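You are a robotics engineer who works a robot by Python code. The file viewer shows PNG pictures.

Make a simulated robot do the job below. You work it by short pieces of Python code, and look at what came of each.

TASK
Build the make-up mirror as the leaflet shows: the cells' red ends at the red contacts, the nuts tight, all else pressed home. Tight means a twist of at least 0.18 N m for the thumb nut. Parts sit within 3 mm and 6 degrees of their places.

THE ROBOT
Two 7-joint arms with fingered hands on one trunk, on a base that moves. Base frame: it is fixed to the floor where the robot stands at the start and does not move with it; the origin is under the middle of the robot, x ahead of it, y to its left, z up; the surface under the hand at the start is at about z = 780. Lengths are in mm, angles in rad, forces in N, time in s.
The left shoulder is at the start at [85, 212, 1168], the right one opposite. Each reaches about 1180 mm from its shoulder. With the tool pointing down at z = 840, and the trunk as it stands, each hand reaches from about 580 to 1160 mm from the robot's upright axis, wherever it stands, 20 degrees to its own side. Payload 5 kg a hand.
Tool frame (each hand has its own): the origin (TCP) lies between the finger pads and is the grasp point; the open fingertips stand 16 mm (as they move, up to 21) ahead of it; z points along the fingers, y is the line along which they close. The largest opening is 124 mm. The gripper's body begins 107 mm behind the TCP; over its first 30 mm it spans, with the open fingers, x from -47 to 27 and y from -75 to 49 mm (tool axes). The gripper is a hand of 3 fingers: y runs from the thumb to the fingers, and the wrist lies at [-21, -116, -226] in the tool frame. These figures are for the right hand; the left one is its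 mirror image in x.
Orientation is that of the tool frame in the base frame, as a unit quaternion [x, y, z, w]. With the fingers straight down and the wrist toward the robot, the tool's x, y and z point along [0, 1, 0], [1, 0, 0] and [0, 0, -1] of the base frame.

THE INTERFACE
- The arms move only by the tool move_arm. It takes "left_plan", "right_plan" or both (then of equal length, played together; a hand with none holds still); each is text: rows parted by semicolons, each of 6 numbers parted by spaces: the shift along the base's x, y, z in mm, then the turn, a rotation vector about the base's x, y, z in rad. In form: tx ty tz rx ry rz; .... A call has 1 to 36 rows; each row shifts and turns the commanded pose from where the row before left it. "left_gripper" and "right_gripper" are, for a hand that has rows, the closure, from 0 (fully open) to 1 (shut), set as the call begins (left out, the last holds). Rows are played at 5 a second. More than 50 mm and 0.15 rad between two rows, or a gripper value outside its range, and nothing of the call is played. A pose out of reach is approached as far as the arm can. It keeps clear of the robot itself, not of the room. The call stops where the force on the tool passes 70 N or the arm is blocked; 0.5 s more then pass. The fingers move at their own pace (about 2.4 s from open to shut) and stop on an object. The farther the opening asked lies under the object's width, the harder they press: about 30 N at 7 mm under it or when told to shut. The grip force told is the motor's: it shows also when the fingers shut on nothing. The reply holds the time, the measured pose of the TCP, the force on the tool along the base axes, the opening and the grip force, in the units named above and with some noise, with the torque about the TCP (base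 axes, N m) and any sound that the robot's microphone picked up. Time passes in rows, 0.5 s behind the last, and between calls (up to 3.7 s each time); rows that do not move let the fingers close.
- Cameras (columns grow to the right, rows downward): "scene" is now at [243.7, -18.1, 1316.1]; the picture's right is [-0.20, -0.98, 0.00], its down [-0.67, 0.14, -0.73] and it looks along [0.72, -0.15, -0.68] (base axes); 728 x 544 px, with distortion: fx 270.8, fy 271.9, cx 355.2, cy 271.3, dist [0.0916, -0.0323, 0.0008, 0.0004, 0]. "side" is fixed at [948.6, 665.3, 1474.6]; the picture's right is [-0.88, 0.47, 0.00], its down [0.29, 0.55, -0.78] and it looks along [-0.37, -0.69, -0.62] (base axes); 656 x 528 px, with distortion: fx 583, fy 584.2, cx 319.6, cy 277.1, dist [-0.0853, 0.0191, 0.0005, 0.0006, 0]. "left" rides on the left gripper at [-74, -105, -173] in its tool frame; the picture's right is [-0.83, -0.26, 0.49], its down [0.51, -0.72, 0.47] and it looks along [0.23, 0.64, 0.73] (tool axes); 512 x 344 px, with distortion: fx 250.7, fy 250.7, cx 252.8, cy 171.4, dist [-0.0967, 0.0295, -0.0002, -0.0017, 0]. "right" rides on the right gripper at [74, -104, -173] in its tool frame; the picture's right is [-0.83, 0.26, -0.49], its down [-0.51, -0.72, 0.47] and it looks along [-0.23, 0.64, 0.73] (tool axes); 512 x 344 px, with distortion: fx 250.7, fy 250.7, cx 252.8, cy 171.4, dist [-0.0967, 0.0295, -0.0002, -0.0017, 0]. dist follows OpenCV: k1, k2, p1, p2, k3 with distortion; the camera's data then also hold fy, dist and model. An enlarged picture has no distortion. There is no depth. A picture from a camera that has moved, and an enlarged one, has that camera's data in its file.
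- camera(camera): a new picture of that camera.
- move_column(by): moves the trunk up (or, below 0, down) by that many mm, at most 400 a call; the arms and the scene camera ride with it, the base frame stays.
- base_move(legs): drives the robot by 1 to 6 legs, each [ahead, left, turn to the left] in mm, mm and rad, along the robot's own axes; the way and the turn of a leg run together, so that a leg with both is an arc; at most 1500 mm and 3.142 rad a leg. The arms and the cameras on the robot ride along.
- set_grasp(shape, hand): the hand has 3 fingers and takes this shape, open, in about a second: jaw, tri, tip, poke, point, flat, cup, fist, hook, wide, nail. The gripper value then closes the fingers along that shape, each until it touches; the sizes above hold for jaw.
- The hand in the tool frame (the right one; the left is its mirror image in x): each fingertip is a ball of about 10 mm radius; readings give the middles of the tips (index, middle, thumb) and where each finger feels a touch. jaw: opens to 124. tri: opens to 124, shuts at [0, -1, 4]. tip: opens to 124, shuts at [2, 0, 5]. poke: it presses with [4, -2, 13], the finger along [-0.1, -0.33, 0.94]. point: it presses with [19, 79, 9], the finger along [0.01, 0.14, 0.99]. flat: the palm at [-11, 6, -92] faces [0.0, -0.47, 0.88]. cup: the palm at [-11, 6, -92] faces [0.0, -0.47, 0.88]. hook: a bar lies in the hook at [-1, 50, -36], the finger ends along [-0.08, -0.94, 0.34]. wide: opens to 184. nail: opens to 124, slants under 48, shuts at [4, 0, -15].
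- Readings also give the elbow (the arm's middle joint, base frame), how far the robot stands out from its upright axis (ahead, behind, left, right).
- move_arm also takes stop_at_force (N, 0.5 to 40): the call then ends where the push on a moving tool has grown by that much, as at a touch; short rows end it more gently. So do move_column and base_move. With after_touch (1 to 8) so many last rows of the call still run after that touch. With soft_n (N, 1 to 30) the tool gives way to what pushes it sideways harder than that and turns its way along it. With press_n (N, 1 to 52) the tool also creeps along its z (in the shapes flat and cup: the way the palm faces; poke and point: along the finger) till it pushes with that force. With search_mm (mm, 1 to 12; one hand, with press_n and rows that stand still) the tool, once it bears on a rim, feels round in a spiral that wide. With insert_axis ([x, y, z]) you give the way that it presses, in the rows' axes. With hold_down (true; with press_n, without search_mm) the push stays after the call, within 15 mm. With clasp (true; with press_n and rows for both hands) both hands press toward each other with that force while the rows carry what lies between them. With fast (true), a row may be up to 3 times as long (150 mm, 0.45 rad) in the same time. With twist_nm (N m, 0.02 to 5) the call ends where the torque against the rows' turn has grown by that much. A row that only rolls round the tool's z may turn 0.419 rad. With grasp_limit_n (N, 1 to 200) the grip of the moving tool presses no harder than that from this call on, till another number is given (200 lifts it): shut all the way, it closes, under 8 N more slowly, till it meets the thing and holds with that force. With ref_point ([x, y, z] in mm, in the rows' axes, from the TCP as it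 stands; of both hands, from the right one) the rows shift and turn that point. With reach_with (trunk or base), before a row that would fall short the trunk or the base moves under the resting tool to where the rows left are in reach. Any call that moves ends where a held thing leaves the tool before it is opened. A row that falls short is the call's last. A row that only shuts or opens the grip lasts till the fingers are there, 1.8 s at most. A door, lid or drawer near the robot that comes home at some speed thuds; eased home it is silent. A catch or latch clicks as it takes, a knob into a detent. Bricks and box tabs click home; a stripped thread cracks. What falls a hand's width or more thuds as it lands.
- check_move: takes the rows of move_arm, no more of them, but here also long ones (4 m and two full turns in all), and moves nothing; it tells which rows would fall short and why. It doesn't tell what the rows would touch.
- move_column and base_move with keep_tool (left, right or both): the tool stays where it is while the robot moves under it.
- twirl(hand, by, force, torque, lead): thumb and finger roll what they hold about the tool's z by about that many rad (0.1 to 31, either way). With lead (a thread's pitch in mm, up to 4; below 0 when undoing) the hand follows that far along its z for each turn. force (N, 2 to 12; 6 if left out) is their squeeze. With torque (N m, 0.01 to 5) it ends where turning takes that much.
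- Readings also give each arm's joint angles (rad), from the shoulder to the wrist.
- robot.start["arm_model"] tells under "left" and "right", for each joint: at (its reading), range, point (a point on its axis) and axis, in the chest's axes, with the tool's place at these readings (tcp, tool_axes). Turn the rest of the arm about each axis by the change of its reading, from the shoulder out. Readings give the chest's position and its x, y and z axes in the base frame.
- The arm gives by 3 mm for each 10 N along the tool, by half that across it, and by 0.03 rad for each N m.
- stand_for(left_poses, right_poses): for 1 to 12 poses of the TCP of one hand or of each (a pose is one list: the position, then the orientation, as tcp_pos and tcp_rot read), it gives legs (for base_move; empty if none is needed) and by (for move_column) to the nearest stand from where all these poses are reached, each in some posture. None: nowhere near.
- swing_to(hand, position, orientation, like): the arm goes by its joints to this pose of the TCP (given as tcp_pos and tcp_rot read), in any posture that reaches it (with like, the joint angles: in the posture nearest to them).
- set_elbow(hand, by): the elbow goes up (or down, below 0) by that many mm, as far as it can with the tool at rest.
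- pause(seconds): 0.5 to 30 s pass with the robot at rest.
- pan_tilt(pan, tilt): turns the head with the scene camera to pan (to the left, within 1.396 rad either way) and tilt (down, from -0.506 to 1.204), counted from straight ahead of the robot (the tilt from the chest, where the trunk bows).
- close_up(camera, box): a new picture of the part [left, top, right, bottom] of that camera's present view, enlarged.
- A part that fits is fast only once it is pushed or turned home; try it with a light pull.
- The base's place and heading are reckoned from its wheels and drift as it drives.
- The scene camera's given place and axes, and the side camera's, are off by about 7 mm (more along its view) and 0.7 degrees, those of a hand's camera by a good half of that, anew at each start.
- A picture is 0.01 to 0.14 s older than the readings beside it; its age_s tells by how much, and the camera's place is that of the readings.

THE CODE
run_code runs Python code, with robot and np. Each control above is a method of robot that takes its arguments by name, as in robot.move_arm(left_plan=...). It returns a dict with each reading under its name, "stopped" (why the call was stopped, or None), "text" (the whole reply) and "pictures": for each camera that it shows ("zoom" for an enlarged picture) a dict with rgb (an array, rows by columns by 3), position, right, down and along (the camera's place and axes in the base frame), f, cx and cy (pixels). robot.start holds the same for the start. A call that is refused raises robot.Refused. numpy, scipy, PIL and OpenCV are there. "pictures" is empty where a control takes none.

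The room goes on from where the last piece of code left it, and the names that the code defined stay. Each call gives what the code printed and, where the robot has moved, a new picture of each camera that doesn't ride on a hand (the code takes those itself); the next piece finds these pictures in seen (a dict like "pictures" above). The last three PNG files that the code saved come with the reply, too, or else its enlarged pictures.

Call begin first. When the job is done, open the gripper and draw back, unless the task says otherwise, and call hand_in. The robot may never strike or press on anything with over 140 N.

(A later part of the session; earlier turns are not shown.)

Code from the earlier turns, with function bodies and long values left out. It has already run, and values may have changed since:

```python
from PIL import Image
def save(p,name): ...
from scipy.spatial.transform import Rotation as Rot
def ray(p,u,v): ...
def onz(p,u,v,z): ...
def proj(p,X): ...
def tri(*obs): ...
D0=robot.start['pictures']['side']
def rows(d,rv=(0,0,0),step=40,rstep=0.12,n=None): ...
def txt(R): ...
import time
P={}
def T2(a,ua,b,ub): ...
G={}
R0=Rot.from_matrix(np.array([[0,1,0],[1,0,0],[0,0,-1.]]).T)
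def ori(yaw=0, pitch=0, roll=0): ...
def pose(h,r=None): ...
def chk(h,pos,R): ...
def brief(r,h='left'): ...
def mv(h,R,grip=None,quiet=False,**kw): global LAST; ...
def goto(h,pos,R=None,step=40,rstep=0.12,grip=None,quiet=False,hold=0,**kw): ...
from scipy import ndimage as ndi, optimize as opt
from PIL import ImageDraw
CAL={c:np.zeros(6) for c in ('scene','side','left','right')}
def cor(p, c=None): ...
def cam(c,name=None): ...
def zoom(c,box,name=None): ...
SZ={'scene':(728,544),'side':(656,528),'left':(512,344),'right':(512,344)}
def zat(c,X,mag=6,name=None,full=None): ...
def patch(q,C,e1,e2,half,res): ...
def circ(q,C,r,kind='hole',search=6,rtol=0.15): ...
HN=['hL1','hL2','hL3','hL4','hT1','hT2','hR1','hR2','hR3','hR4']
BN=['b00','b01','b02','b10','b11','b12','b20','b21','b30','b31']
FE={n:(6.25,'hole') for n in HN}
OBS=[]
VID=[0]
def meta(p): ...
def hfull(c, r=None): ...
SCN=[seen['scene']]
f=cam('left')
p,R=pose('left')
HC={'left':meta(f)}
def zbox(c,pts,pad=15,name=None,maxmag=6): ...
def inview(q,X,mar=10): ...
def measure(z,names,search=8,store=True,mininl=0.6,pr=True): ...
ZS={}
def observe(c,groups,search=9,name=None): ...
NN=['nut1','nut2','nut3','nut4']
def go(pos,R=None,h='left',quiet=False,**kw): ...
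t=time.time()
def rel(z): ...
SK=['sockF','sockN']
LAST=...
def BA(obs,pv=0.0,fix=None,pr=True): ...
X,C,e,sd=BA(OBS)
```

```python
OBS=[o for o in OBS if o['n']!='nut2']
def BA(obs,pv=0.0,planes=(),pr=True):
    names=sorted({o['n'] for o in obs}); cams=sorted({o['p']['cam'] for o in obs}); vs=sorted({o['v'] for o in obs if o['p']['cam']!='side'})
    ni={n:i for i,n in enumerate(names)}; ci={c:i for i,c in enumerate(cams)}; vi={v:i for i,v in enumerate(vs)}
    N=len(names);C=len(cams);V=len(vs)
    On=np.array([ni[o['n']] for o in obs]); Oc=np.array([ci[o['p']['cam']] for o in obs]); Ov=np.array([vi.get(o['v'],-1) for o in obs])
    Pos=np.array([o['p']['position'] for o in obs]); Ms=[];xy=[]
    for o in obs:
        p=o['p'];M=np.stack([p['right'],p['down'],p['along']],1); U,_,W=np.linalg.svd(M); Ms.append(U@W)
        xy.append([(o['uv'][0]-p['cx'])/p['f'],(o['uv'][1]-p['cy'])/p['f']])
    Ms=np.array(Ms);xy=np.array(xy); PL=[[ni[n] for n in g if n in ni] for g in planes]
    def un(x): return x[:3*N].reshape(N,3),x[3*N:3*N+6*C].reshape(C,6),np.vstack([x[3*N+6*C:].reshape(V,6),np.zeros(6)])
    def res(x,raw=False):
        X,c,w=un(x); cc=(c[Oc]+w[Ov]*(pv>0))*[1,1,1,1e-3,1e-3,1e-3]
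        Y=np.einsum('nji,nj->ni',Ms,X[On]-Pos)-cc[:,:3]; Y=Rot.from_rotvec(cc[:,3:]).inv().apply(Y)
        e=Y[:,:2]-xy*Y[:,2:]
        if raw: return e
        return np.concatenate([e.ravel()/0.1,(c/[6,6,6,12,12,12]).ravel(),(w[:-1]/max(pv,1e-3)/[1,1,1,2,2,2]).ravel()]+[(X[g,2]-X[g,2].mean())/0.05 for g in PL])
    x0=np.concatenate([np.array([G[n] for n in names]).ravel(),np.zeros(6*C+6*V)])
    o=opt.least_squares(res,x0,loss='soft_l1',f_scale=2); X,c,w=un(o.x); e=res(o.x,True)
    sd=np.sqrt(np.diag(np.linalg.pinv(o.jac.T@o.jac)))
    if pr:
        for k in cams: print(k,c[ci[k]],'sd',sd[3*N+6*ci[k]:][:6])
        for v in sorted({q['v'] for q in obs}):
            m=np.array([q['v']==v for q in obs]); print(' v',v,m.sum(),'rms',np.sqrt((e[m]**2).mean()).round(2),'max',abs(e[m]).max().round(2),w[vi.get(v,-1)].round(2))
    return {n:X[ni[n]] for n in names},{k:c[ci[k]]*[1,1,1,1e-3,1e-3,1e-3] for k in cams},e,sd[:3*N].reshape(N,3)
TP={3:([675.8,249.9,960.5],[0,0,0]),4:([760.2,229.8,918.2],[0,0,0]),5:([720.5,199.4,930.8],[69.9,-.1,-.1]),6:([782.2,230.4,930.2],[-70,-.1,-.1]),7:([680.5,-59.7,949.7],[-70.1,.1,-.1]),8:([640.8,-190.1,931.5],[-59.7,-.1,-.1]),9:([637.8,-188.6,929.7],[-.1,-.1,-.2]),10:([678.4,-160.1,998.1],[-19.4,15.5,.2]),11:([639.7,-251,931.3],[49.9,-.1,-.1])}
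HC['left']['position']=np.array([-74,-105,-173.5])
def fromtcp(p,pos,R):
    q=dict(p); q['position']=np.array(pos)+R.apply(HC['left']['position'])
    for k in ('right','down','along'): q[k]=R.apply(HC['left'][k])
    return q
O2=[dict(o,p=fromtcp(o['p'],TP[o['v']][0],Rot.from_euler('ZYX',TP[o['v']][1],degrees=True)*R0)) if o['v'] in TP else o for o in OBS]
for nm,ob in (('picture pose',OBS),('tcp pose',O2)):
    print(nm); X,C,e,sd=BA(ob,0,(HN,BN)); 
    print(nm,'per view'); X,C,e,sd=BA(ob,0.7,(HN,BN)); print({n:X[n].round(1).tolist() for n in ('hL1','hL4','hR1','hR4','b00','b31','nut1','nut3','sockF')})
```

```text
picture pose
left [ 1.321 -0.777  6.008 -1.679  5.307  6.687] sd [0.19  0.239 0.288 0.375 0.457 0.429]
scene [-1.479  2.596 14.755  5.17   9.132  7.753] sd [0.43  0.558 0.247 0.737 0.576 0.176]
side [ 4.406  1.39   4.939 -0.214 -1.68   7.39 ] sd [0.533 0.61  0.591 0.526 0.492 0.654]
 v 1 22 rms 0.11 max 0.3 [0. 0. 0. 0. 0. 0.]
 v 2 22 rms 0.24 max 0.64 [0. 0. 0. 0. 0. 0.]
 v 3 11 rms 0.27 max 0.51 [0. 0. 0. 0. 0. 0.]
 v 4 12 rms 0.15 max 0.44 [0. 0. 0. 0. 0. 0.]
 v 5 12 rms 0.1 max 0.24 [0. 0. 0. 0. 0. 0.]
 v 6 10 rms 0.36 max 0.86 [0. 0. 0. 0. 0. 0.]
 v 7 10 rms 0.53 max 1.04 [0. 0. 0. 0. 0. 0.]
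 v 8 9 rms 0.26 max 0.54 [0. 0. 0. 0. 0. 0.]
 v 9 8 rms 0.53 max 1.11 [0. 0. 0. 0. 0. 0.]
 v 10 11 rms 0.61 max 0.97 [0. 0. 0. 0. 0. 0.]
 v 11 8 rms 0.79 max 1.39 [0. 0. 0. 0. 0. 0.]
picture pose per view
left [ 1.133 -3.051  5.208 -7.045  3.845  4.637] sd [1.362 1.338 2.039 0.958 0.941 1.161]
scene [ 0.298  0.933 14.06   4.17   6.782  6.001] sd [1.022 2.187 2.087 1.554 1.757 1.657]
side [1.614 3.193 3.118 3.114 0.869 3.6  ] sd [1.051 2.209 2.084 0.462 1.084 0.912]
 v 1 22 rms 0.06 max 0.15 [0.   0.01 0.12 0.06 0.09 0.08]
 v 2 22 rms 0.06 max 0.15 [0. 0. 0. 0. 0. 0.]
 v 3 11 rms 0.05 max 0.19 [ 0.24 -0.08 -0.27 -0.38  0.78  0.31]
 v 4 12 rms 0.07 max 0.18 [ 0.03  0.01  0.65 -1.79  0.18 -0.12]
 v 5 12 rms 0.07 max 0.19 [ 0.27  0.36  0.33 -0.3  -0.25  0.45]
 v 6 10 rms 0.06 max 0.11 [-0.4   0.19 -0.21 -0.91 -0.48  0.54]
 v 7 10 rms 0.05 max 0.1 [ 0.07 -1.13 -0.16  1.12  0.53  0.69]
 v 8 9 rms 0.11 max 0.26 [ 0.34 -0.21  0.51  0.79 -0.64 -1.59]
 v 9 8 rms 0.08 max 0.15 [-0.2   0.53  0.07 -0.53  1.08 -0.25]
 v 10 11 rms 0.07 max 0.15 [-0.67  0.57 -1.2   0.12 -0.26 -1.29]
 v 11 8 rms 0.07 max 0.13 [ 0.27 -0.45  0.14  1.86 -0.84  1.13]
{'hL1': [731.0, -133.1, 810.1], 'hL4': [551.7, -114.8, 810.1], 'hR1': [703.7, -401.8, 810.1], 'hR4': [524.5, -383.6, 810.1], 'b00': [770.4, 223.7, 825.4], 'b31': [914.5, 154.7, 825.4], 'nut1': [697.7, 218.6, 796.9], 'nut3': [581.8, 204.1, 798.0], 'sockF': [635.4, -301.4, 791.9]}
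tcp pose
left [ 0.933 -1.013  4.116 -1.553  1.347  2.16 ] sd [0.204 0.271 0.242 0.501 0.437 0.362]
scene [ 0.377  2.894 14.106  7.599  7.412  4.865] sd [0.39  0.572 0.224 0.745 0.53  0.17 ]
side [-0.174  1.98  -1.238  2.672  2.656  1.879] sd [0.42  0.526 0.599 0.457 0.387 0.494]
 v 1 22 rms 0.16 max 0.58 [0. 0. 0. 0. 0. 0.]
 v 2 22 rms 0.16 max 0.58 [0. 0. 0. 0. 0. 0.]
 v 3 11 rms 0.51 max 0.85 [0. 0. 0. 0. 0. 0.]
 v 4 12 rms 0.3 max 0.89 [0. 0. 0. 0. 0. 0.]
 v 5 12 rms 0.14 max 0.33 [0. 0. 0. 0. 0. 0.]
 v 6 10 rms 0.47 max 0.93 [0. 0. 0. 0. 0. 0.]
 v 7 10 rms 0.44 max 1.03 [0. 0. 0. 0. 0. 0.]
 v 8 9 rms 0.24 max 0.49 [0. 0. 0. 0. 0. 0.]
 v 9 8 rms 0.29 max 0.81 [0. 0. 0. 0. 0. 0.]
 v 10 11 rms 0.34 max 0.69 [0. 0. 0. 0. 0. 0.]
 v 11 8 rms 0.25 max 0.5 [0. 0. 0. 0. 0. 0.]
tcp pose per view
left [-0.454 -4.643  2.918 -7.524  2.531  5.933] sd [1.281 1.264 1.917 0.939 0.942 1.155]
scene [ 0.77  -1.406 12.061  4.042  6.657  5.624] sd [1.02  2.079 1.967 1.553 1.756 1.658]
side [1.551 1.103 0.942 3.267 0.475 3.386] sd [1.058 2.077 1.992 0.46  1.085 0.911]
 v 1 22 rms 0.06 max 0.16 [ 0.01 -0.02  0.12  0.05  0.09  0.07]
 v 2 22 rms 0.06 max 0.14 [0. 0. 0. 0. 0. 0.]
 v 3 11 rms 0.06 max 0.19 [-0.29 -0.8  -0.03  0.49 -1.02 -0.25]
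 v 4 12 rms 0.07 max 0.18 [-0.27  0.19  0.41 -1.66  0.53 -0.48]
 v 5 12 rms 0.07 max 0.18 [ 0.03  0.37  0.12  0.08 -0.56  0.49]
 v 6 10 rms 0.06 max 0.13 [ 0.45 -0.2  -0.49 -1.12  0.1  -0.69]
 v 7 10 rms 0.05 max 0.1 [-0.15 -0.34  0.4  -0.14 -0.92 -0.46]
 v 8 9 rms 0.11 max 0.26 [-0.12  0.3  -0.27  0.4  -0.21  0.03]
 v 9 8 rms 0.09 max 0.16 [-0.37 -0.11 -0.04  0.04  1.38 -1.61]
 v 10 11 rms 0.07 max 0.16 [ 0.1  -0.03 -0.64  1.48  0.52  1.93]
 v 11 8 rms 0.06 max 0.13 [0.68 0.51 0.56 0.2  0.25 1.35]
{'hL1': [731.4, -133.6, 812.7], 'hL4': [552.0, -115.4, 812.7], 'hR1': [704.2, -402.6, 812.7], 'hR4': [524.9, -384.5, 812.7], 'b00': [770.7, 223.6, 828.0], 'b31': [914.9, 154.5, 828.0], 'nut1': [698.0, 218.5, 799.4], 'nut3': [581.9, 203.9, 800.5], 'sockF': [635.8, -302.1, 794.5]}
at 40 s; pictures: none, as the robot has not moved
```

```python
X,C,e,sd=BA(OBS,0.7,(HN,BN),pr=False); G.update(X); CAL.update(C)
# body frame
d=(G['hL1']-G['hL4']+G['hR1']-G['hR4']); BY=np.degrees(np.arctan2(d[1],d[0])); d2=(G['hL1']-G['hR1']+G['hL4']-G['hR4']); print(BY,np.degrees(np.arctan2(-d2[0],d2[1])))
BO=np.mean([G[n] for n in ('hL1','hL4','hR1','hR4')],0); RB=Rot.from_euler('z',BY,degrees=True)
tob=lambda X:RB.inv().apply(np.array(X)-BO)
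frb=lambda X:RB.apply(np.array(X,float))+BO
print(BO)
for n in HN+SK: print(n,tob(G[n]).round(2))
def T2(a,ua,b,ub): return tri((cor(P[a]),*ua),(cor(P[b]),*ub))
for n,a,b in [('stFL',(49,85),(209,421)),('stFR',(517,47),(74,136)),('stNR',(645,293),(391,69)),('stNL',(112,343),(559,335)),('shaft',(417,430),(582,182)),('wellFR',(476,68),(75,187)),('wellNR',(611,334),(415,115)),('floorNR',(570,327),(416,178))]:
    Y,e=T2('sc_well',a,'sd_well',b); G[n]=Y; print(n,Y.round(1),tob(Y).round(1),e)
go((640,-170,900),ori(-15))
zbox('left',[frb([-45,75,-25]),frb([55,15,-25]),frb([-45,15,-25]),frb([55,75,-25])],8,'h1')
go((660,-110,900),ori(-80))
zbox('left',[frb([-45,75,-25]),frb([55,15,-25]),frb([-45,15,-25]),frb([55,75,-25])],8,'h2')
```

```text
-5.8213847988389995 -5.796468892731422
[ 627.723 -258.359  810.102]
hL1 [ 90.03 135.04  -0.  ]
hL2 [ 29.96 135.02  -0.01]
hL3 [-30.13 135.05  -0.01]
hL4 [-90.14 135.08   0.01]
hT1 [97.95 44.97 -0.02]
hT2 [ 97.96 -44.94  -0.01]
hR1 [  90.1  -135.04   -0.  ]
hR2 [  30.08 -135.1     0.01]
hR3 [ -29.96 -135.17   -0.03]
hR4 [ -89.98 -135.08   -0.  ]
sockF [ 11.98 -42.01 -18.17]
sockN [-12.16 -42.01 -18.05]
stFL [ 694.4 -175.7  823.5] [58.  89.  13.4] [0.3, 0.3]
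stFR [ 676.1 -352.9  824.1] [ 57.7 -89.1  14. ] [0.0, 0.0]
stNR [ 561.  -341.   824.5] [-58.  -88.9  14.4] [0.1, 0.1]
stNL [ 579.  -163.8  824.4] [-58.1  89.2  14.3] [0.2, 0.2]
shaft [ 530.4 -247.6  820.1] [-97.9   0.9  10. ] [0.4, 0.4]
wellFR [ 681.2 -342.   810.5] [ 61.6 -77.8   0.4] [0.3, 0.3]
wellNR [ 557.3 -330.9  809.7] [-62.7 -79.3  -0.5] [0.4, 0.4]
floorNR [ 566.4 -321.4  795.9] [-54.6 -69.  -14.2] [6.1, 6.1]
t=42.8 pos=[ 640.8 -167.9  899.1] ypr=[-15.   -0.1   0.5] F=[0.4, 0.5, 0.3] M=[-0.01, 0.01, 0.03] w=123.9 gf=0.1 elb=[551.1, 310.0, 1226.9] stop=None
t=46.0 pos=[ 661.  -111.1  898.5] ypr=[-79.9   0.2  -0.1] F=[0.4, -0.1, 0.3] M=[0.0, -0.01, 0.02] w=123.9 gf=0.0 elb=[519.5, 417.3, 1206.3] stop=None
at 46 s; pictures: scene, side, h1.png, h2.png
```

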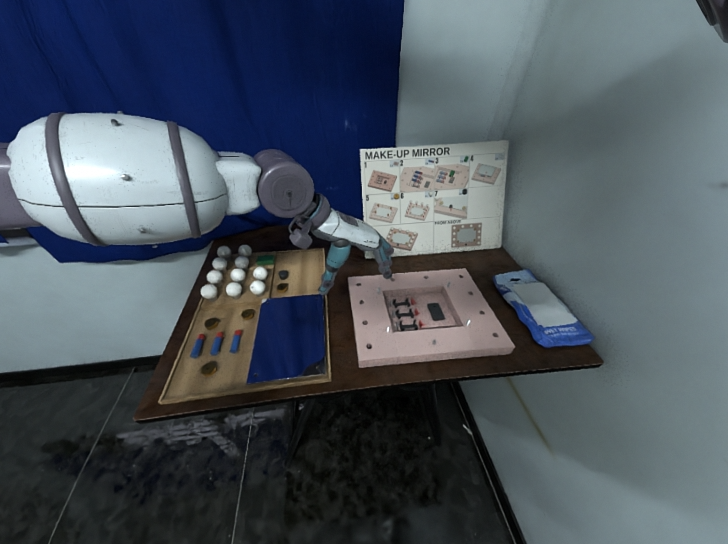

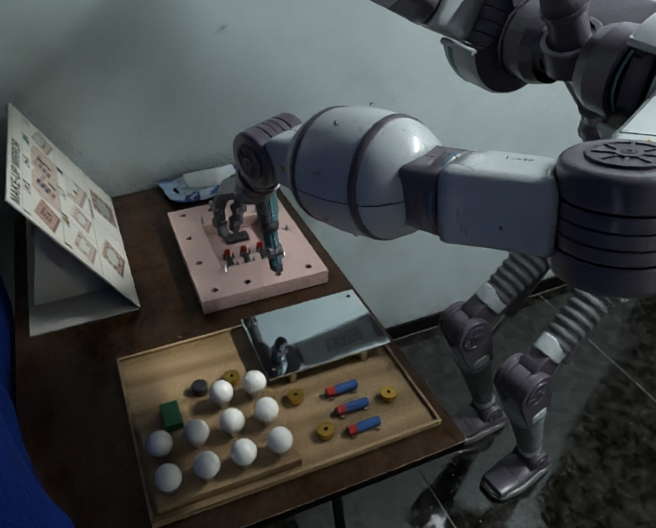

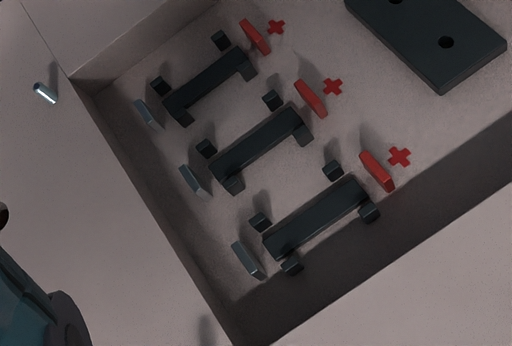

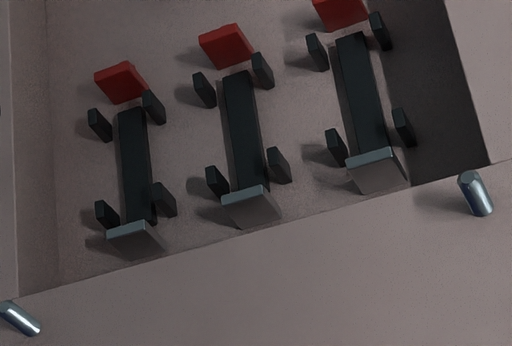

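```python
def crop(p,box,s,name,gain=1.0,lines=(),pts=(),grid=10,gam=1.0):
    im=np.clip(255*(np.asarray(p['rgb'])/255.*gain)**gam,0,255).astype(np.uint8); l,t,r,b=box
    I=Image.fromarray(im).crop(box).resize((int((r-l)*s),int((b-t)*s)),Image.BICUBIC); d=ImageDraw.Draw(I)
    f=lambda u,v:((u-l+.5)*s,(v-t+.5)*s)
    if grid:
        for u in range(l-l%grid+grid,r,grid):
            x=f(u,0)[0]; d.line([(x,0),(x,6)],fill='yellow')
            if u%(2*grid)==0: d.text((x-8,7),str(u),fill='yellow')
        for v in range(t-t%grid+grid,b,grid):
            y=f(0,v)[1]; d.line([(0,y),(6,y)],fill='yellow')
            if v%(2*grid)==0: d.text((8,y-5),str(v),fill='yellow')
    q=cor(p) if not p.get('fixed') else p
    for L in lines:
        uv=proj(q,L); d.line([f(*a) for a in uv],fill=(0,255,0),width=1)
    for X_ in pts:
        x,y=f(*proj(q,X_)); d.line([(x-4,y),(x+4,y)],fill=(255,0,255)); d.line([(x,y-4),(x,y+4)],fill=(255,0,255))
    I.save(name+'.png')
crop(P['sc_well'],(100,130,380,390),3.5,'a',1.4)
crop(P['sd_well'],(180,260,500,450),3.5,'b',1.6)
```

```text
at 46 s; pictures: a.png, b.png
```

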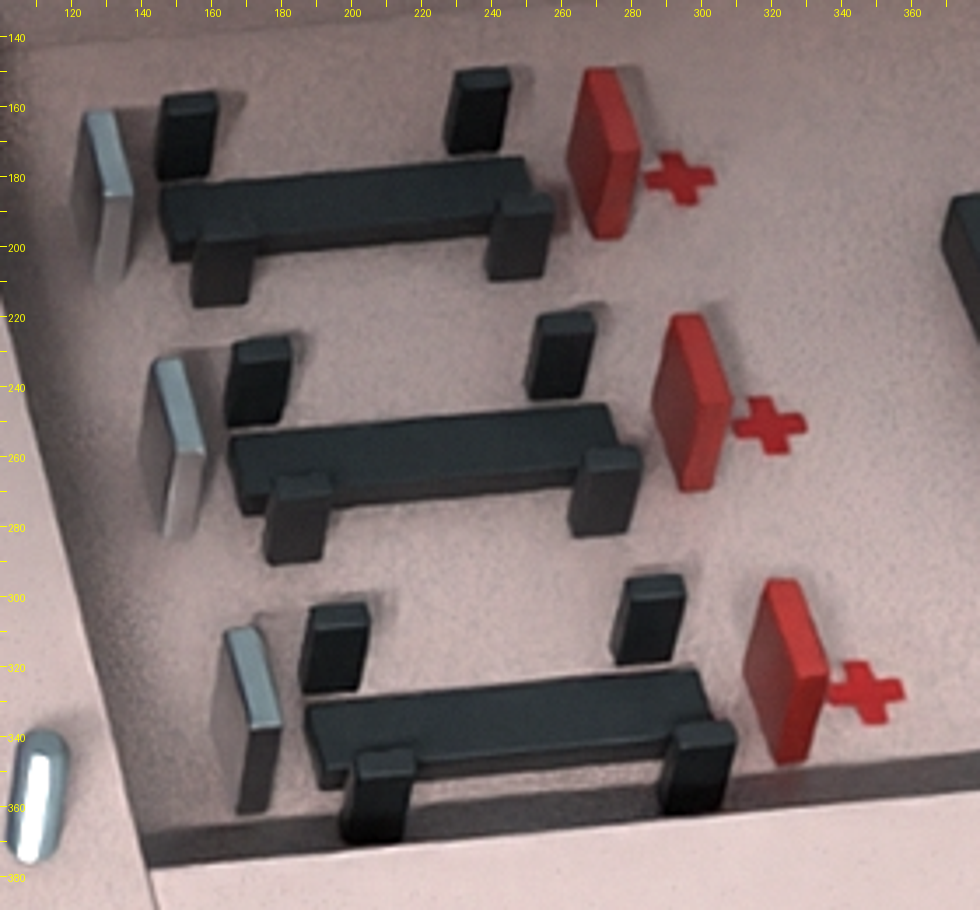

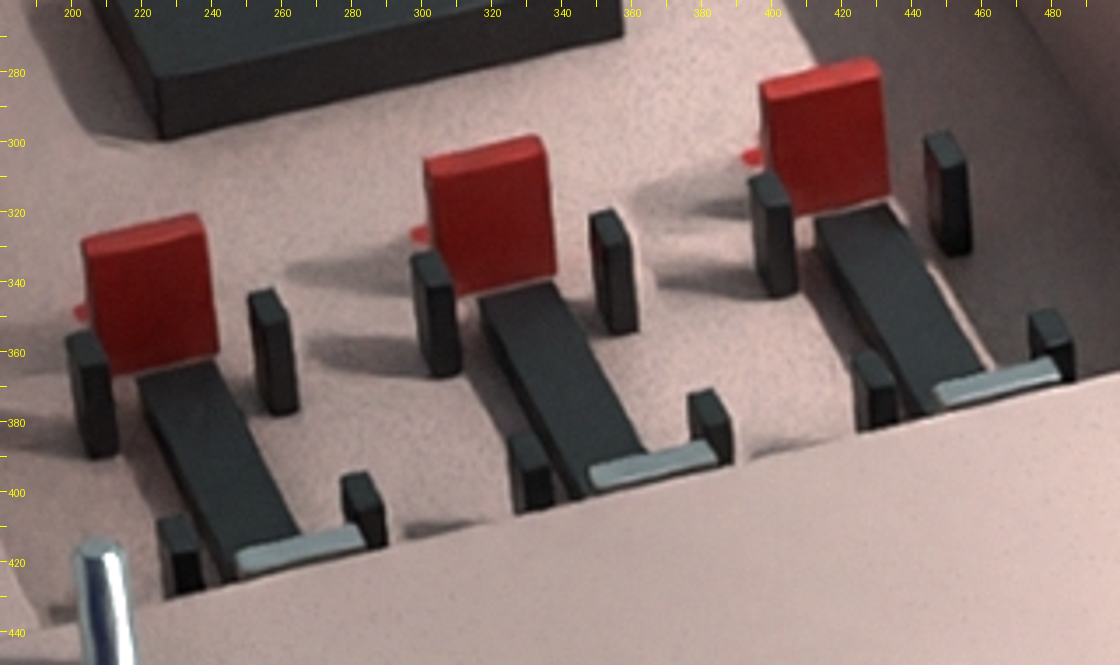

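```python
def A(u,v): return (100+u/3.5-.5,130+v/3.5-.5)
def B(u,v): return (180+u/3.5-.5,260+v/3.5-.5)
for n,a,b in [('red1',A(612,108),B(143,231)),('red2',A(699,358),B(484,152)),('red3',A(795,625),B(818,76)),('gr1',A(109,152),B(301,549)),('gr2',A(178,405),B(652,463)),('gr3',A(252,677),B(997,382)),
  ('p1Fr',A(483,75),B(85,342)),('p1Nr',A(526,203),B(266,298)),('p3Fr',A(654,583),B(768,182)),('p3Nr',A(705,733),B(943,140)),('p3Fl',A(340,611),B(872,360)),('p3Nl',A(386,760),B(1050,320)),('bed3',A(696,671),B(815,218)),('bed2',A(607,405),B(479,298))]:
    Y,e=T2('sc_well',a,'sd_well',b); print(n,tob(Y).round(1),e)
for uv in [A(680,179),A(770,425),A(866,692)]:
    print([tob(onz(cor(P['sc_well']),*uv,810.1-h)).round(1) for h in (24,26)])
crop(P['sc_cells'],(90,180,460,390),3,'a',1.3)
crop(P['sd_cells'],(220,170,500,460),3,'b',1.3)
```

```text
red1 [ 33.9   6.9 -10.9] [0.2, 0.2]
red2 [ -0.1   7.1 -10.9] [0.3, 0.3]
red3 [-33.9   7.  -10.9] [0.2, 0.2]
gr1 [ 33.9  61.2 -11.3] [0.0, 0.0]
gr2 [ -0.1  61.2 -11.2] [0.1, 0.1]
gr3 [-34.   61.3 -11.2] [0.0, 0.0]
p1Fr [ 42.9  18.1 -14.1] [0.3, 0.3]
p1Nr [ 25.   18.  -14.1] [0.4, 0.4]
p3Fr [-25.1  18.2 -13.9] [0.3, 0.3]
p3Nr [-43.1  18.  -14.1] [0.4, 0.4]
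p3Fl [-25.2  50.1 -13.8] [0.2, 0.2]
p3Nl [-43.   49.9 -14.2] [0.0, 0.0]
bed3 [-30.4  14.3 -22.1] [0.1, 0.1]
bed2 [  3.7  14.1 -22.4] [0.0, 0.0]
[array([ 34.2,  -2.5, -24. ]), array([ 35.8,  -3.2, -26. ])]
[array([  0.4,  -2.6, -24. ]), array([  2. ,  -3.3, -26. ])]
[array([-33.5,  -2.5, -24. ]), array([-32.1,  -3.3, -26. ])]
at 46 s; pictures: a.png, b.png
```

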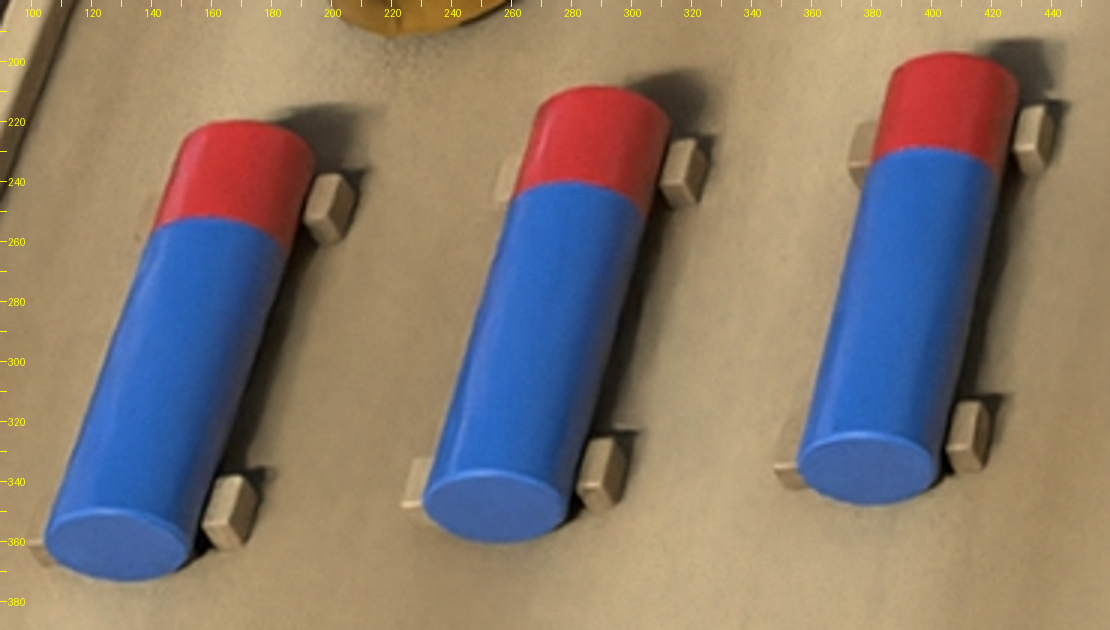

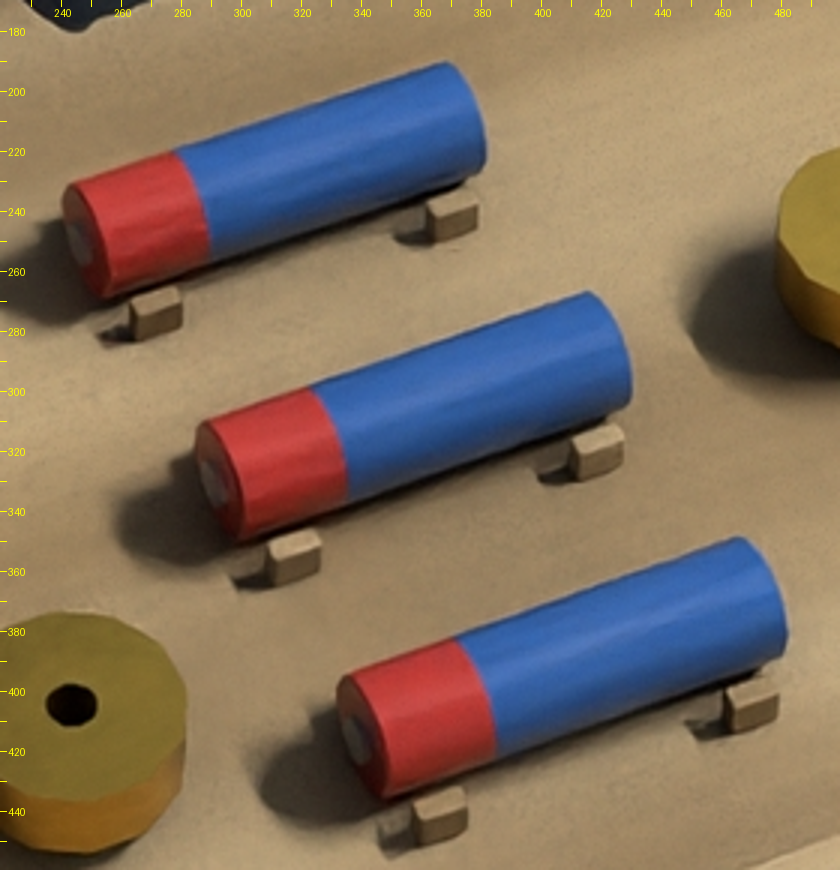

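```python
TH=np.linspace(0,2*np.pi,48,endpoint=False); DIRS=np.stack([np.cos(TH),np.sin(TH)],1)
def mask_of(p,kind):
    im=ndi.gaussian_filter(np.asarray(p['rgb']).astype(float),(0.7,0.7,0)); r,g,b=im[...,0],im[...,1],im[...,2]; s=im.sum(2)+15
    if kind=='cell': return ((b-r)/s>0.16)&((b-g)/s>0.09)|((r-g)/s>0.2)
    if kind=='green': return (g-r)/s>0.10
    if kind=='nut': return ((r+g)/2-b)/s>0.2
def support(p,kind,X,close=2):
    m=mask_of(p,kind); m=ndi.binary_closing(m,iterations=close); m=ndi.binary_opening(m,iterations=1); L,n=ndi.label(m)
    u,v=proj(cor(p) if not p.get('fixed') else p,X); yy,xx=np.nonzero(m); k=np.argmin((xx-u)**2+(yy-v)**2); yy,xx=np.nonzero(L==L[yy[k],xx[k]])
    return (np.stack([xx,yy],1)@DIRS.T).max(0)+0.4
def cylpts(c,ax,L,r,n=48):
    ax=np.array(ax,float); ax/=np.linalg.norm(ax); e1=np.cross(ax,[0,0,1.]) if abs(ax[2])<.9 else np.cross(ax,[0,1.,0]); e1/=np.linalg.norm(e1); e2=np.cross(ax,e1)
    t=np.linspace(0,2*np.pi,n)[:,None]; ring=r*(np.cos(t)*e1+np.sin(t)*e2)
    return np.vstack([c-ax*L/2+ring,c+ax*L/2+ring])
def boxpts(c,R,s): return c+R.apply(np.array([[i,j,k] for i in(-.5,.5) for j in(-.5,.5) for k in(-.5,.5)])*s)
def fitsil(model,x0,views,prior=None):
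    qs=[(cor(p) if not p.get('fixed') else p,s) for p,s in views]
    def f(x):
        pts=model(x); out=[]
        for q,s in qs:
            d=(pts.mean(0)-q['position'])@q['along']; out.append(((proj(q,pts)@DIRS.T).max(0)-s)*d/q['f'])
        if prior is not None: out.append((x-np.array(x0))/np.array(prior)*0.3)
        return np.concatenate(out)
    o=opt.least_squares(f,x0,loss='cauchy',f_scale=0.3); return o.x,float(np.median(abs(f(o.x))))
dirv=lambda yaw,pit=0:np.array([np.cos(np.radians(yaw))*np.cos(np.radians(pit)),np.sin(np.radians(yaw))*np.cos(np.radians(pit)),np.sin(np.radians(pit))])
CELL={}
for i,(a,b) in enumerate([((150,295),(407,392)),((272,283),(358,307)),((393,272),(311,229))]):
    c,_=T2('sc_cells',a,'sd_cells',b)
    x,e=fitsil(lambda x:cylpts(x[:3],dirv(x[3]),x[4],x[5]),[*c,-5,50,7],[(P[k],support(P[k],'cell',c)) for k in('sc_cells','sd_cells')]); CELL[i]=x; print(x,e)
c,_=T2('sc_bulbs',(488,163),'sd_bulbs',(149,213))
x,e=fitsil(lambda x:boxpts(x[:3],Rot.from_euler('z',x[3],degrees=True),x[4:7]),[*c,-5,24,44,12],[(P[k],support(P[k],'green',c)) for k in('sc_bulbs','sd_bulbs')]); MOD=x; print('module',x,e)
NUT={}
for n,ks in (('nut1',('sc_cells','sd_cells')),('nut2',('sc_cells','sd_cells')),('nut3',('sc_cells','sd_cells'))):
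    for k in ks: print(n,k,circ(cor(P[k]),G[n] if n!='nut2' else [705,143,798],14,'hole',6,0.2))
for n,a,b in [('nut1',(227,146),(243,405)),('nut2',(461,88),(113,255)),('nut3',(216,444),(516,244)),('mhNL',(526,492),(470,14)),('mhFL',(598,22),(23,152))]:
    Y,e=T2('sc_cells',a,'sd_cells',b); G[n]=Y; print(n,Y,e)
for n,a,b in [('nut4',(596,338),(376,59)),('knob',(603,246),(256,93))]:
    Y,e=T2('sc_bulbs',a,'sd_bulbs',b); G[n]=Y; print(n,Y,e)
SCN=[seen['scene']]
zoom('side',[232,280,400,415],'sd_mir'); zoom('scene',[225,285,360,390],'sc_mir')
```

```text
[645.584 236.023 791.802  -4.978  48.679   6.666] 0.1116888524865245
[641.979 198.132 791.84   -5.024  48.489   6.746] 0.12672371642844737
[638.382 160.31  791.848  -5.078  48.649   6.623] 0.1278059868778143
module [884.174 102.165 807.002  -5.065  24.131  42.746  13.385] 0.1667744454446076
nut1 sc_cells {'X': array([698.574, 219.354, 796.889]), 'uv': array([227.39, 145.7 ]), 'r': np.float64(12.49202193387182), 'inl': 0.9333333333333333, 'sc': 0.8048480749130249}
nut1 sd_cells {'X': array([704.017, 220.233, 796.889]), 'uv': array([229.024, 418.378]), 'r': np.float64(17.117947079008033), 'inl': 0.35555555555555557, 'sc': 0.3004664480686188}
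nut2 sc_cells {'X': array([707.057, 142.355, 798.   ]), 'uv': array([461.003,  87.324]), 'r': np.float64(12.481259514178046), 'inl': 0.9333333333333333, 'sc': 0.767518162727356}
nut2 sd_cells {'X': array([706.989, 141.895, 798.   ]), 'uv': array([113.041, 255.012]), 'r': np.float64(12.47058458667153), 'inl': 0.7222222222222222, 'sc': 0.3469632863998413}
nut3 sc_cells {'X': array([581.912, 204.135, 797.99 ]), 'uv': array([215.54 , 444.186]), 'r': np.float64(12.517352489475854), 'inl': 0.8444444444444444, 'sc': 0.7361623048782349}
nut3 sd_cells {'X': array([583.837, 206.349, 797.99 ]), 'uv': array([514.946, 250.448]), 'r': np.float64(15.018762198504547), 'inl': 0.24444444444444444, 'sc': 0.364979088306427}
nut1 [697.736 218.762 798.008] [0.3, 0.3]
nut2 [706.902 142.168 798.068] [0.2, 0.2]
nut3 [581.924 204.053 797.968] [0.0, 0.0]
mhNL [540.503 109.801 808.959] [0.1, 0.1]
mhFL [717.877  93.063 808.899] [0.1, 0.1]
nut4 [777.896  61.428 797.584] [0.2, 0.2]
knob [827.998  57.442 800.163] [0.5, 0.5]
at 46 s; pictures: sd_mir.png, sc_mir.png
```

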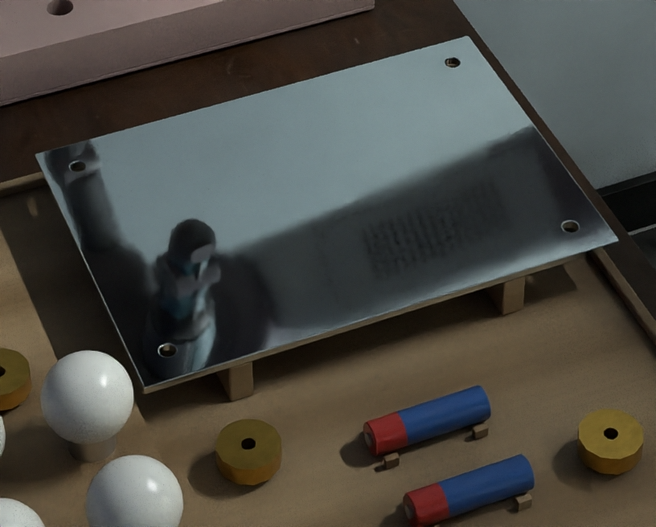

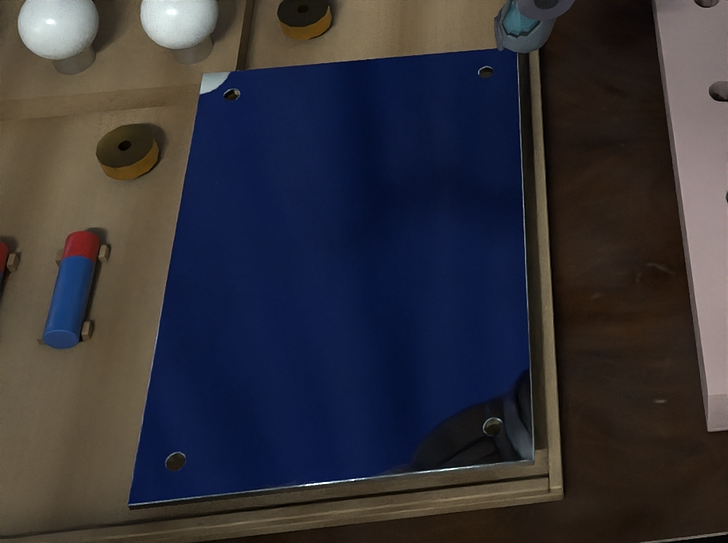

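```python
for n,a,b in [('mhFR',(486,72),(78,165)),('mhNR',(492,426),(452,62)),('mhNL',(176,460),(570,226)),('mhFL',(232,94),(167,350)),('mcNL',(129,503),(618,239)),('mcNR',(535,460),(468,37)),('mcFL',(203,73),(144,387)),('mcFR',(518,49),(36,154))]:
    Y,e=T2('sc_mir',a,'sd_mir',b); G[n]=Y; print(n,Y,e)
go((680,-60,900),ori(-5))
def grip(c,h='left',n=1,quiet=True,**kw):
    r=mv(h,[[0]*6]*n,c,quiet=quiet,**kw); return r
def shape(s):
    global LAST
    LAST=robot.set_grasp(shape=s,hand='left'); return LAST
for s in ('nail','tip'):
    r=shape(s); print(s,r['left_grip_width'],r['left_fingertips'],r['left_tcp_pos'])
    for c in (0.5,0.7,0.8,0.885):
        r=grip(c); r=grip(c); print(c,r['left_grip_width'],r['left_fingertips'],r['left_grip_force'])
    p,_=pose('left'); zbox('side',[p+[0,0,25]],65,s+'_sd')
cam('left','tip_l')
```

```text
mhFR [706.393 -22.634 809.354] [0.2, 0.2]
mhNR [529.621  -5.417 809.236] [0.1, 0.1]
mhNL [540.635 109.693 809.208] [0.1, 0.1]
mhFL [717.818  92.724 808.965] [0.0, 0.0]
mcNL [527.372 125.531 809.146] [0.2, 0.2]
mcNR [513.31  -19.084 807.924] [0.2, 0.2]
mcFL [733.782 106.099 809.044] [0.0, 0.0]
mcFR [719.1   -39.142 807.956] [0.3, 0.3]
t=49.6 pos=[679.2 -61.1 899.5] ypr=[-4.9  0.3 -0. ] F=[0.0, -0.1, 0.5] M=[0.01, 0.02, -0.05] w=123.9 gf=0.0 elb=[518.6, 398.1, 1225.3] stop=None
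nail 116.4 [[-2.1, 70.7, 2.7], [13.1, -4.4, -55.0], [-0.1, -72.0, 2.1]] [679.2, -60.9, 899.7]
0.5 62.1 [[-1.4, 40.7, -3.2], [12.5, -4.6, -57.7], [-0.8, -42.4, -3.4]] 0.2
0.7 37.8 [[-4.4, 29.2, -14.6], [12.5, -4.6, -57.7], [-3.6, -30.5, -15.4]] 0.2
0.8 25.2 [[-4.9, 22.3, -15.3], [13.1, -4.0, -55.7], [-2.5, -23.0, -16.1]] 0.0
0.885 14.6 [[-4.8, 17.8, -13.6], [12.4, -3.9, -56.3], [-2.7, -18.7, -16.3]] 0.1
tip 112.0 [[-0.5, 68.8, 4.0], [12.4, -3.9, -56.3], [-1.2, -69.5, 3.6]] [679.3, -60.9, 899.6]
0.5 62.1 [[-0.7, 41.4, 5.0], [12.1, -3.8, -57.5], [-0.2, -42.3, 3.9]] 0.1
0.7 36.2 [[-1.0, 28.4, 5.2], [12.5, -5.6, -57.5], [0.2, -28.6, 3.8]] 0.0
0.8 23.6 [[-2.1, 22.0, 5.4], [13.7, -4.0, -56.3], [0.2, -23.1, 3.5]] 0.0
0.885 13.9 [[-2.3, 15.8, 5.1], [12.8, -4.2, -57.2], [0.1, -18.2, 3.0]] 0.1
at 66 s; pictures: scene, side, nail_sd.png, tip_sd.png, tip_l.png
```

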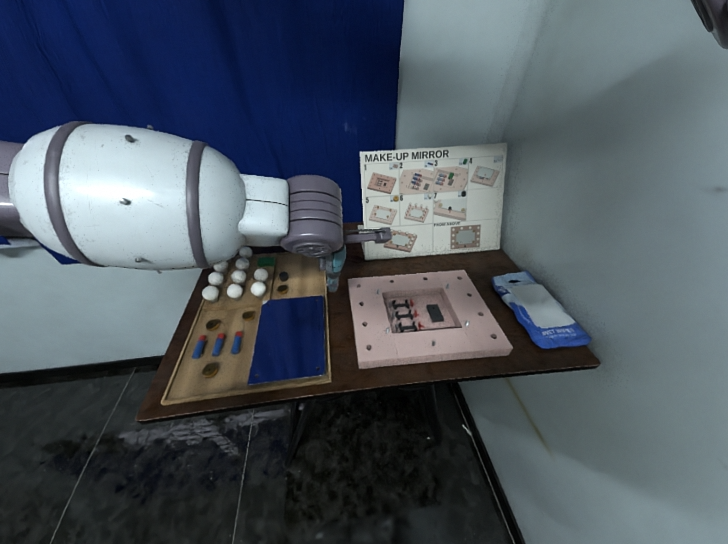

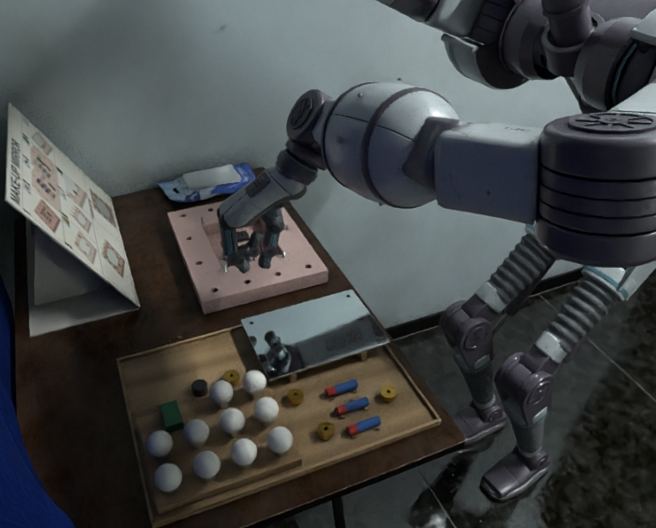

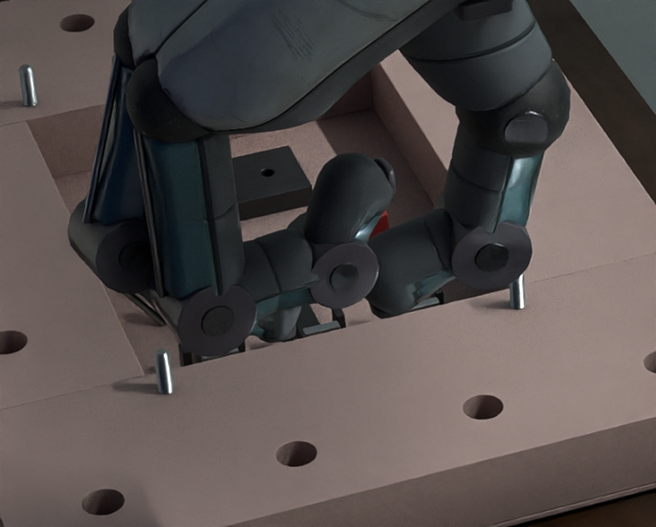

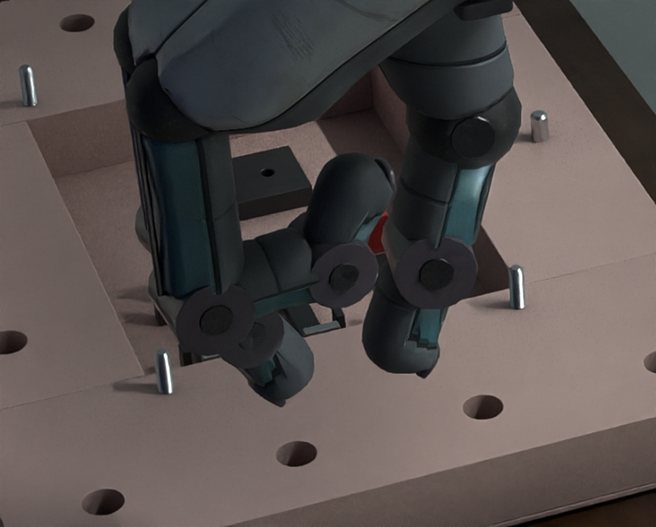

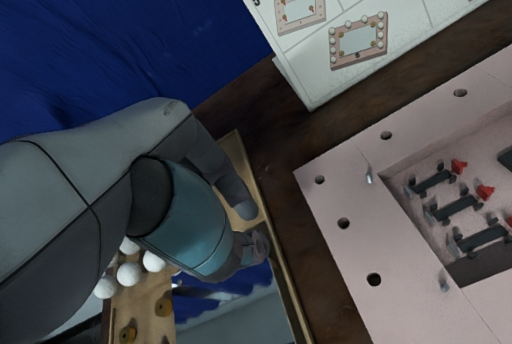

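```python
pos=np.array([660,40,1080.]); d=pos-SCN[0]['position']; d/=np.linalg.norm(d)
y=np.cross(d,[0,0,1.]); y/=np.linalg.norm(y); Rs=Rot.from_matrix(np.stack([d,y,np.cross(d,y)],1))
print(Rs.as_matrix(), chk('left',pos,Rs))
def profile(name,c='scene',half=70):
    p,R=pose('left'); z=zbox(c,[p+R.apply([0,0,-25])],half+5); M=R.as_matrix()
    im,a=patch(cor(z),p+R.apply([0,0,-25]),M[:,1],M[:,2],half,0.2)
    I=Image.fromarray(np.clip(255*(im/255*1.5)**.8,0,255).astype(np.uint8)); D=ImageDraw.Draw(I)
    for k in range(-half,half+1,5):
        x=(k+half)/0.2
        if k%10==0: D.line([(x,0),(x,2*half/0.2)],fill=(90,90,0)); D.text((x+2,2),str(k),fill='yellow')
        if (k-25)%10==0: D.line([(0,x),(2*half/0.2,x)],fill=(90,90,0)); D.text((2,x+2),str(k-25),fill='yellow')
    for t in LAST['left_fingertips']:
        x,yv=(t[1]+half)/.2,(t[2]+25+half)/.2; D.ellipse([x-50,yv-50,x+50,yv+50],outline=(255,0,0))
    I.save(name+'.png')
if chk('left',pos,Rs).startswith('every'):
    go((680,-20,1020),ori(-20)); go(pos,Rs); profile('a')
    shape('jaw'); grip(0.885); grip(0.885); print(LAST['left_fingertips'],LAST['left_grip_width']); profile('b')
    shape('tri'); grip(0.885); grip(0.885); print(LAST['left_fingertips'],LAST['left_grip_width']); profile('c')
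```

```text
[[ 0.862  0.138 -0.488]
 [ 0.12  -0.99  -0.068]
 [-0.492  0.    -0.87 ]] every row is in reach
left fingertips at the last pose, as now bent (base frame): [[657.0, 24.0, 1077.0], [699.0, 50.0, 1123.0], [656.0, 58.0, 1076.0]]
t=67.9 pos=[ 680.5  -21.3 1017.7] ypr=[-19.6   0.3   0. ] F=[-0.6, -0.1, 0.1] M=[0.02, 0.02, -0.02] w=13.9 gf=0.1 elb=[475.9, 469.2, 1282.1] stop=None
t=71.3 pos=[ 661.8   39.6 1079.7] ypr=[-82.2   0.2 -29.6] F=[-0.5, -0.4, 0.1] M=[-0.01, 0.03, 0.06] w=13.9 gf=0.0 elb=[473.8, 491.7, 1189.4] stop=None
[[-8.6, 18.0, 4.3], [15.3, 17.0, 5.2], [0.2, -17.8, 4.0]] 12.0
[[-12.1, 16.4, 5.0], [11.0, 15.6, 5.1], [-0.5, -18.5, 3.6]] 14.2
at 79 s; pictures: scene, side, a.png, b.png, c.png
```

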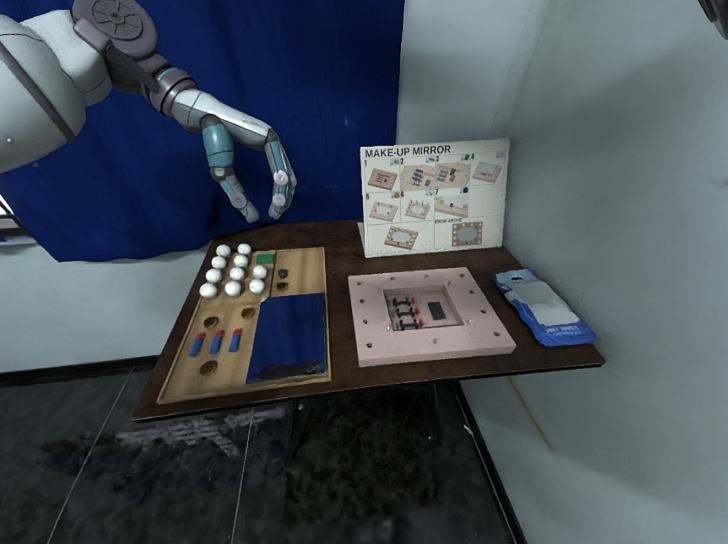

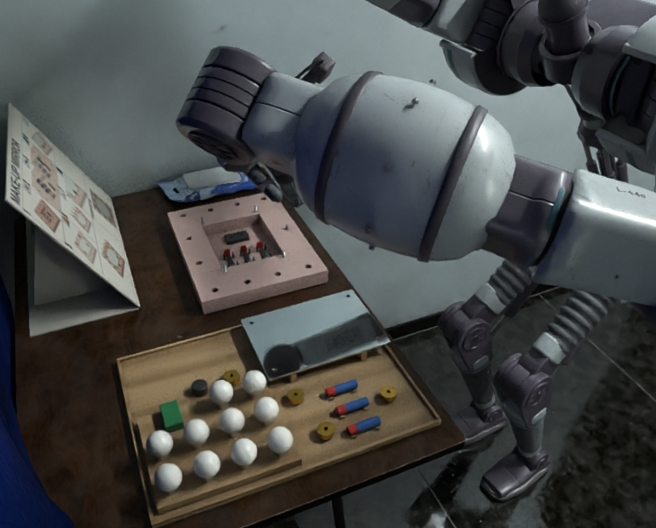

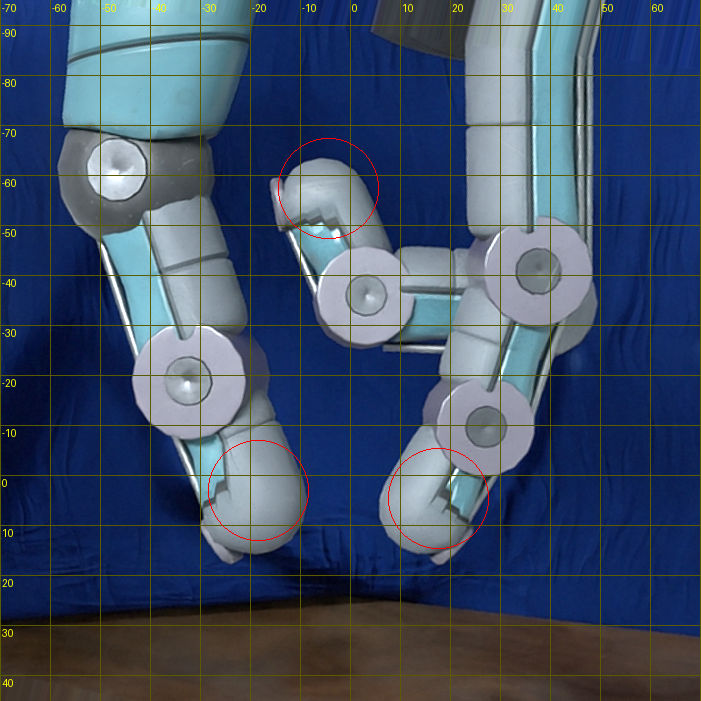

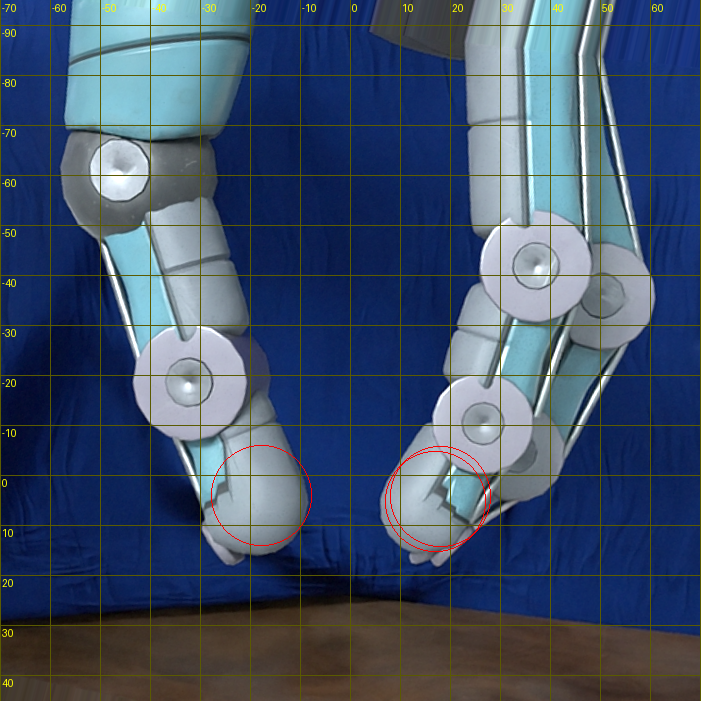

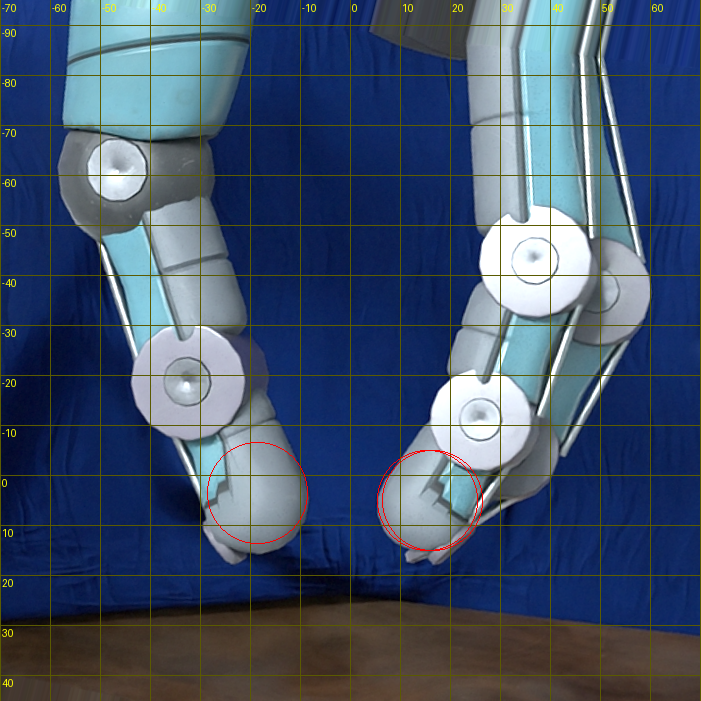

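```python
def fine(pos,R=None,tol=0.4,n=5,quiet=False,**kw):
    pos=np.array(pos,float)
    r=goto('left',pos,R,quiet=True,hold=1,**kw)
    for i in range(n):
        if r['stopped']: return r
        p,Rc=pose('left'); e=np.linalg.norm(p-pos); a=(R*Rc.inv()).magnitude() if R is not None else 0
        if e<tol and a<0.005: break
        if e>12: print('FAR',e); break
        r=goto('left',pos,R,quiet=True,**kw)
    if not quiet: print('it',i,end=' '); brief(r)
    return r
def width(w,**kw):
    return grip(float(np.clip(1-w/123.0,0,1)),**kw)
shape('tip'); width(22)
go((650,100,960),ori(0))
for bx,pit in ((34,10),(-34,-20),(0,0)):
    print(chk('left',frb([bx,34,0]),ori(BY,pit)).split('\n')[0])
go((640,160,900),ori(85))
width(21); print(LAST['left_fingertips'],LAST['left_grip_width'])
fine((638.4,161.3,830),ori(85))
zbox('left',[CELL[2][:3],pose('left')[0]],30,'a'); zbox('side',[CELL[2][:3]+[0,0,20]],50,'b')
```

```text
t=87.2 pos=[649.5 100.3 959.5] ypr=[-0.1  0.1  0.2] F=[-0.3, -0.8, -1.0] M=[0.03, -0.05, 0.01] w=23.3 gf=0.1 elb=[417.6, 548.7, 1240.7] stop=None
every row is in reach
every row is in reach
every row is in reach
t=91.3 pos=[640.3 160.  898.2] ypr=[85.   0.1 -0.3] F=[-0.2, 1.2, 0.1] M=[0.01, 0.01, -0.01] w=23.3 gf=0.1 elb=[493.0, 440.7, 1283.2] stop=None
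[[-2.4, 20.4, 5.6], [13.5, -3.6, -57.0], [0.3, -21.0, 3.0]] 23.2
it 4 t=95.8 pos=[638.1 161.8 830. ] ypr=[84.8  0.2 -0.2] F=[0.7, 0.9, -0.1] M=[0.02, -0.01, -0.01] w=23.3 gf=0.0 elb=[500.1, 439.0, 1236.9] stop=None
at 96 s; pictures: scene, side, a.png, b.png
```

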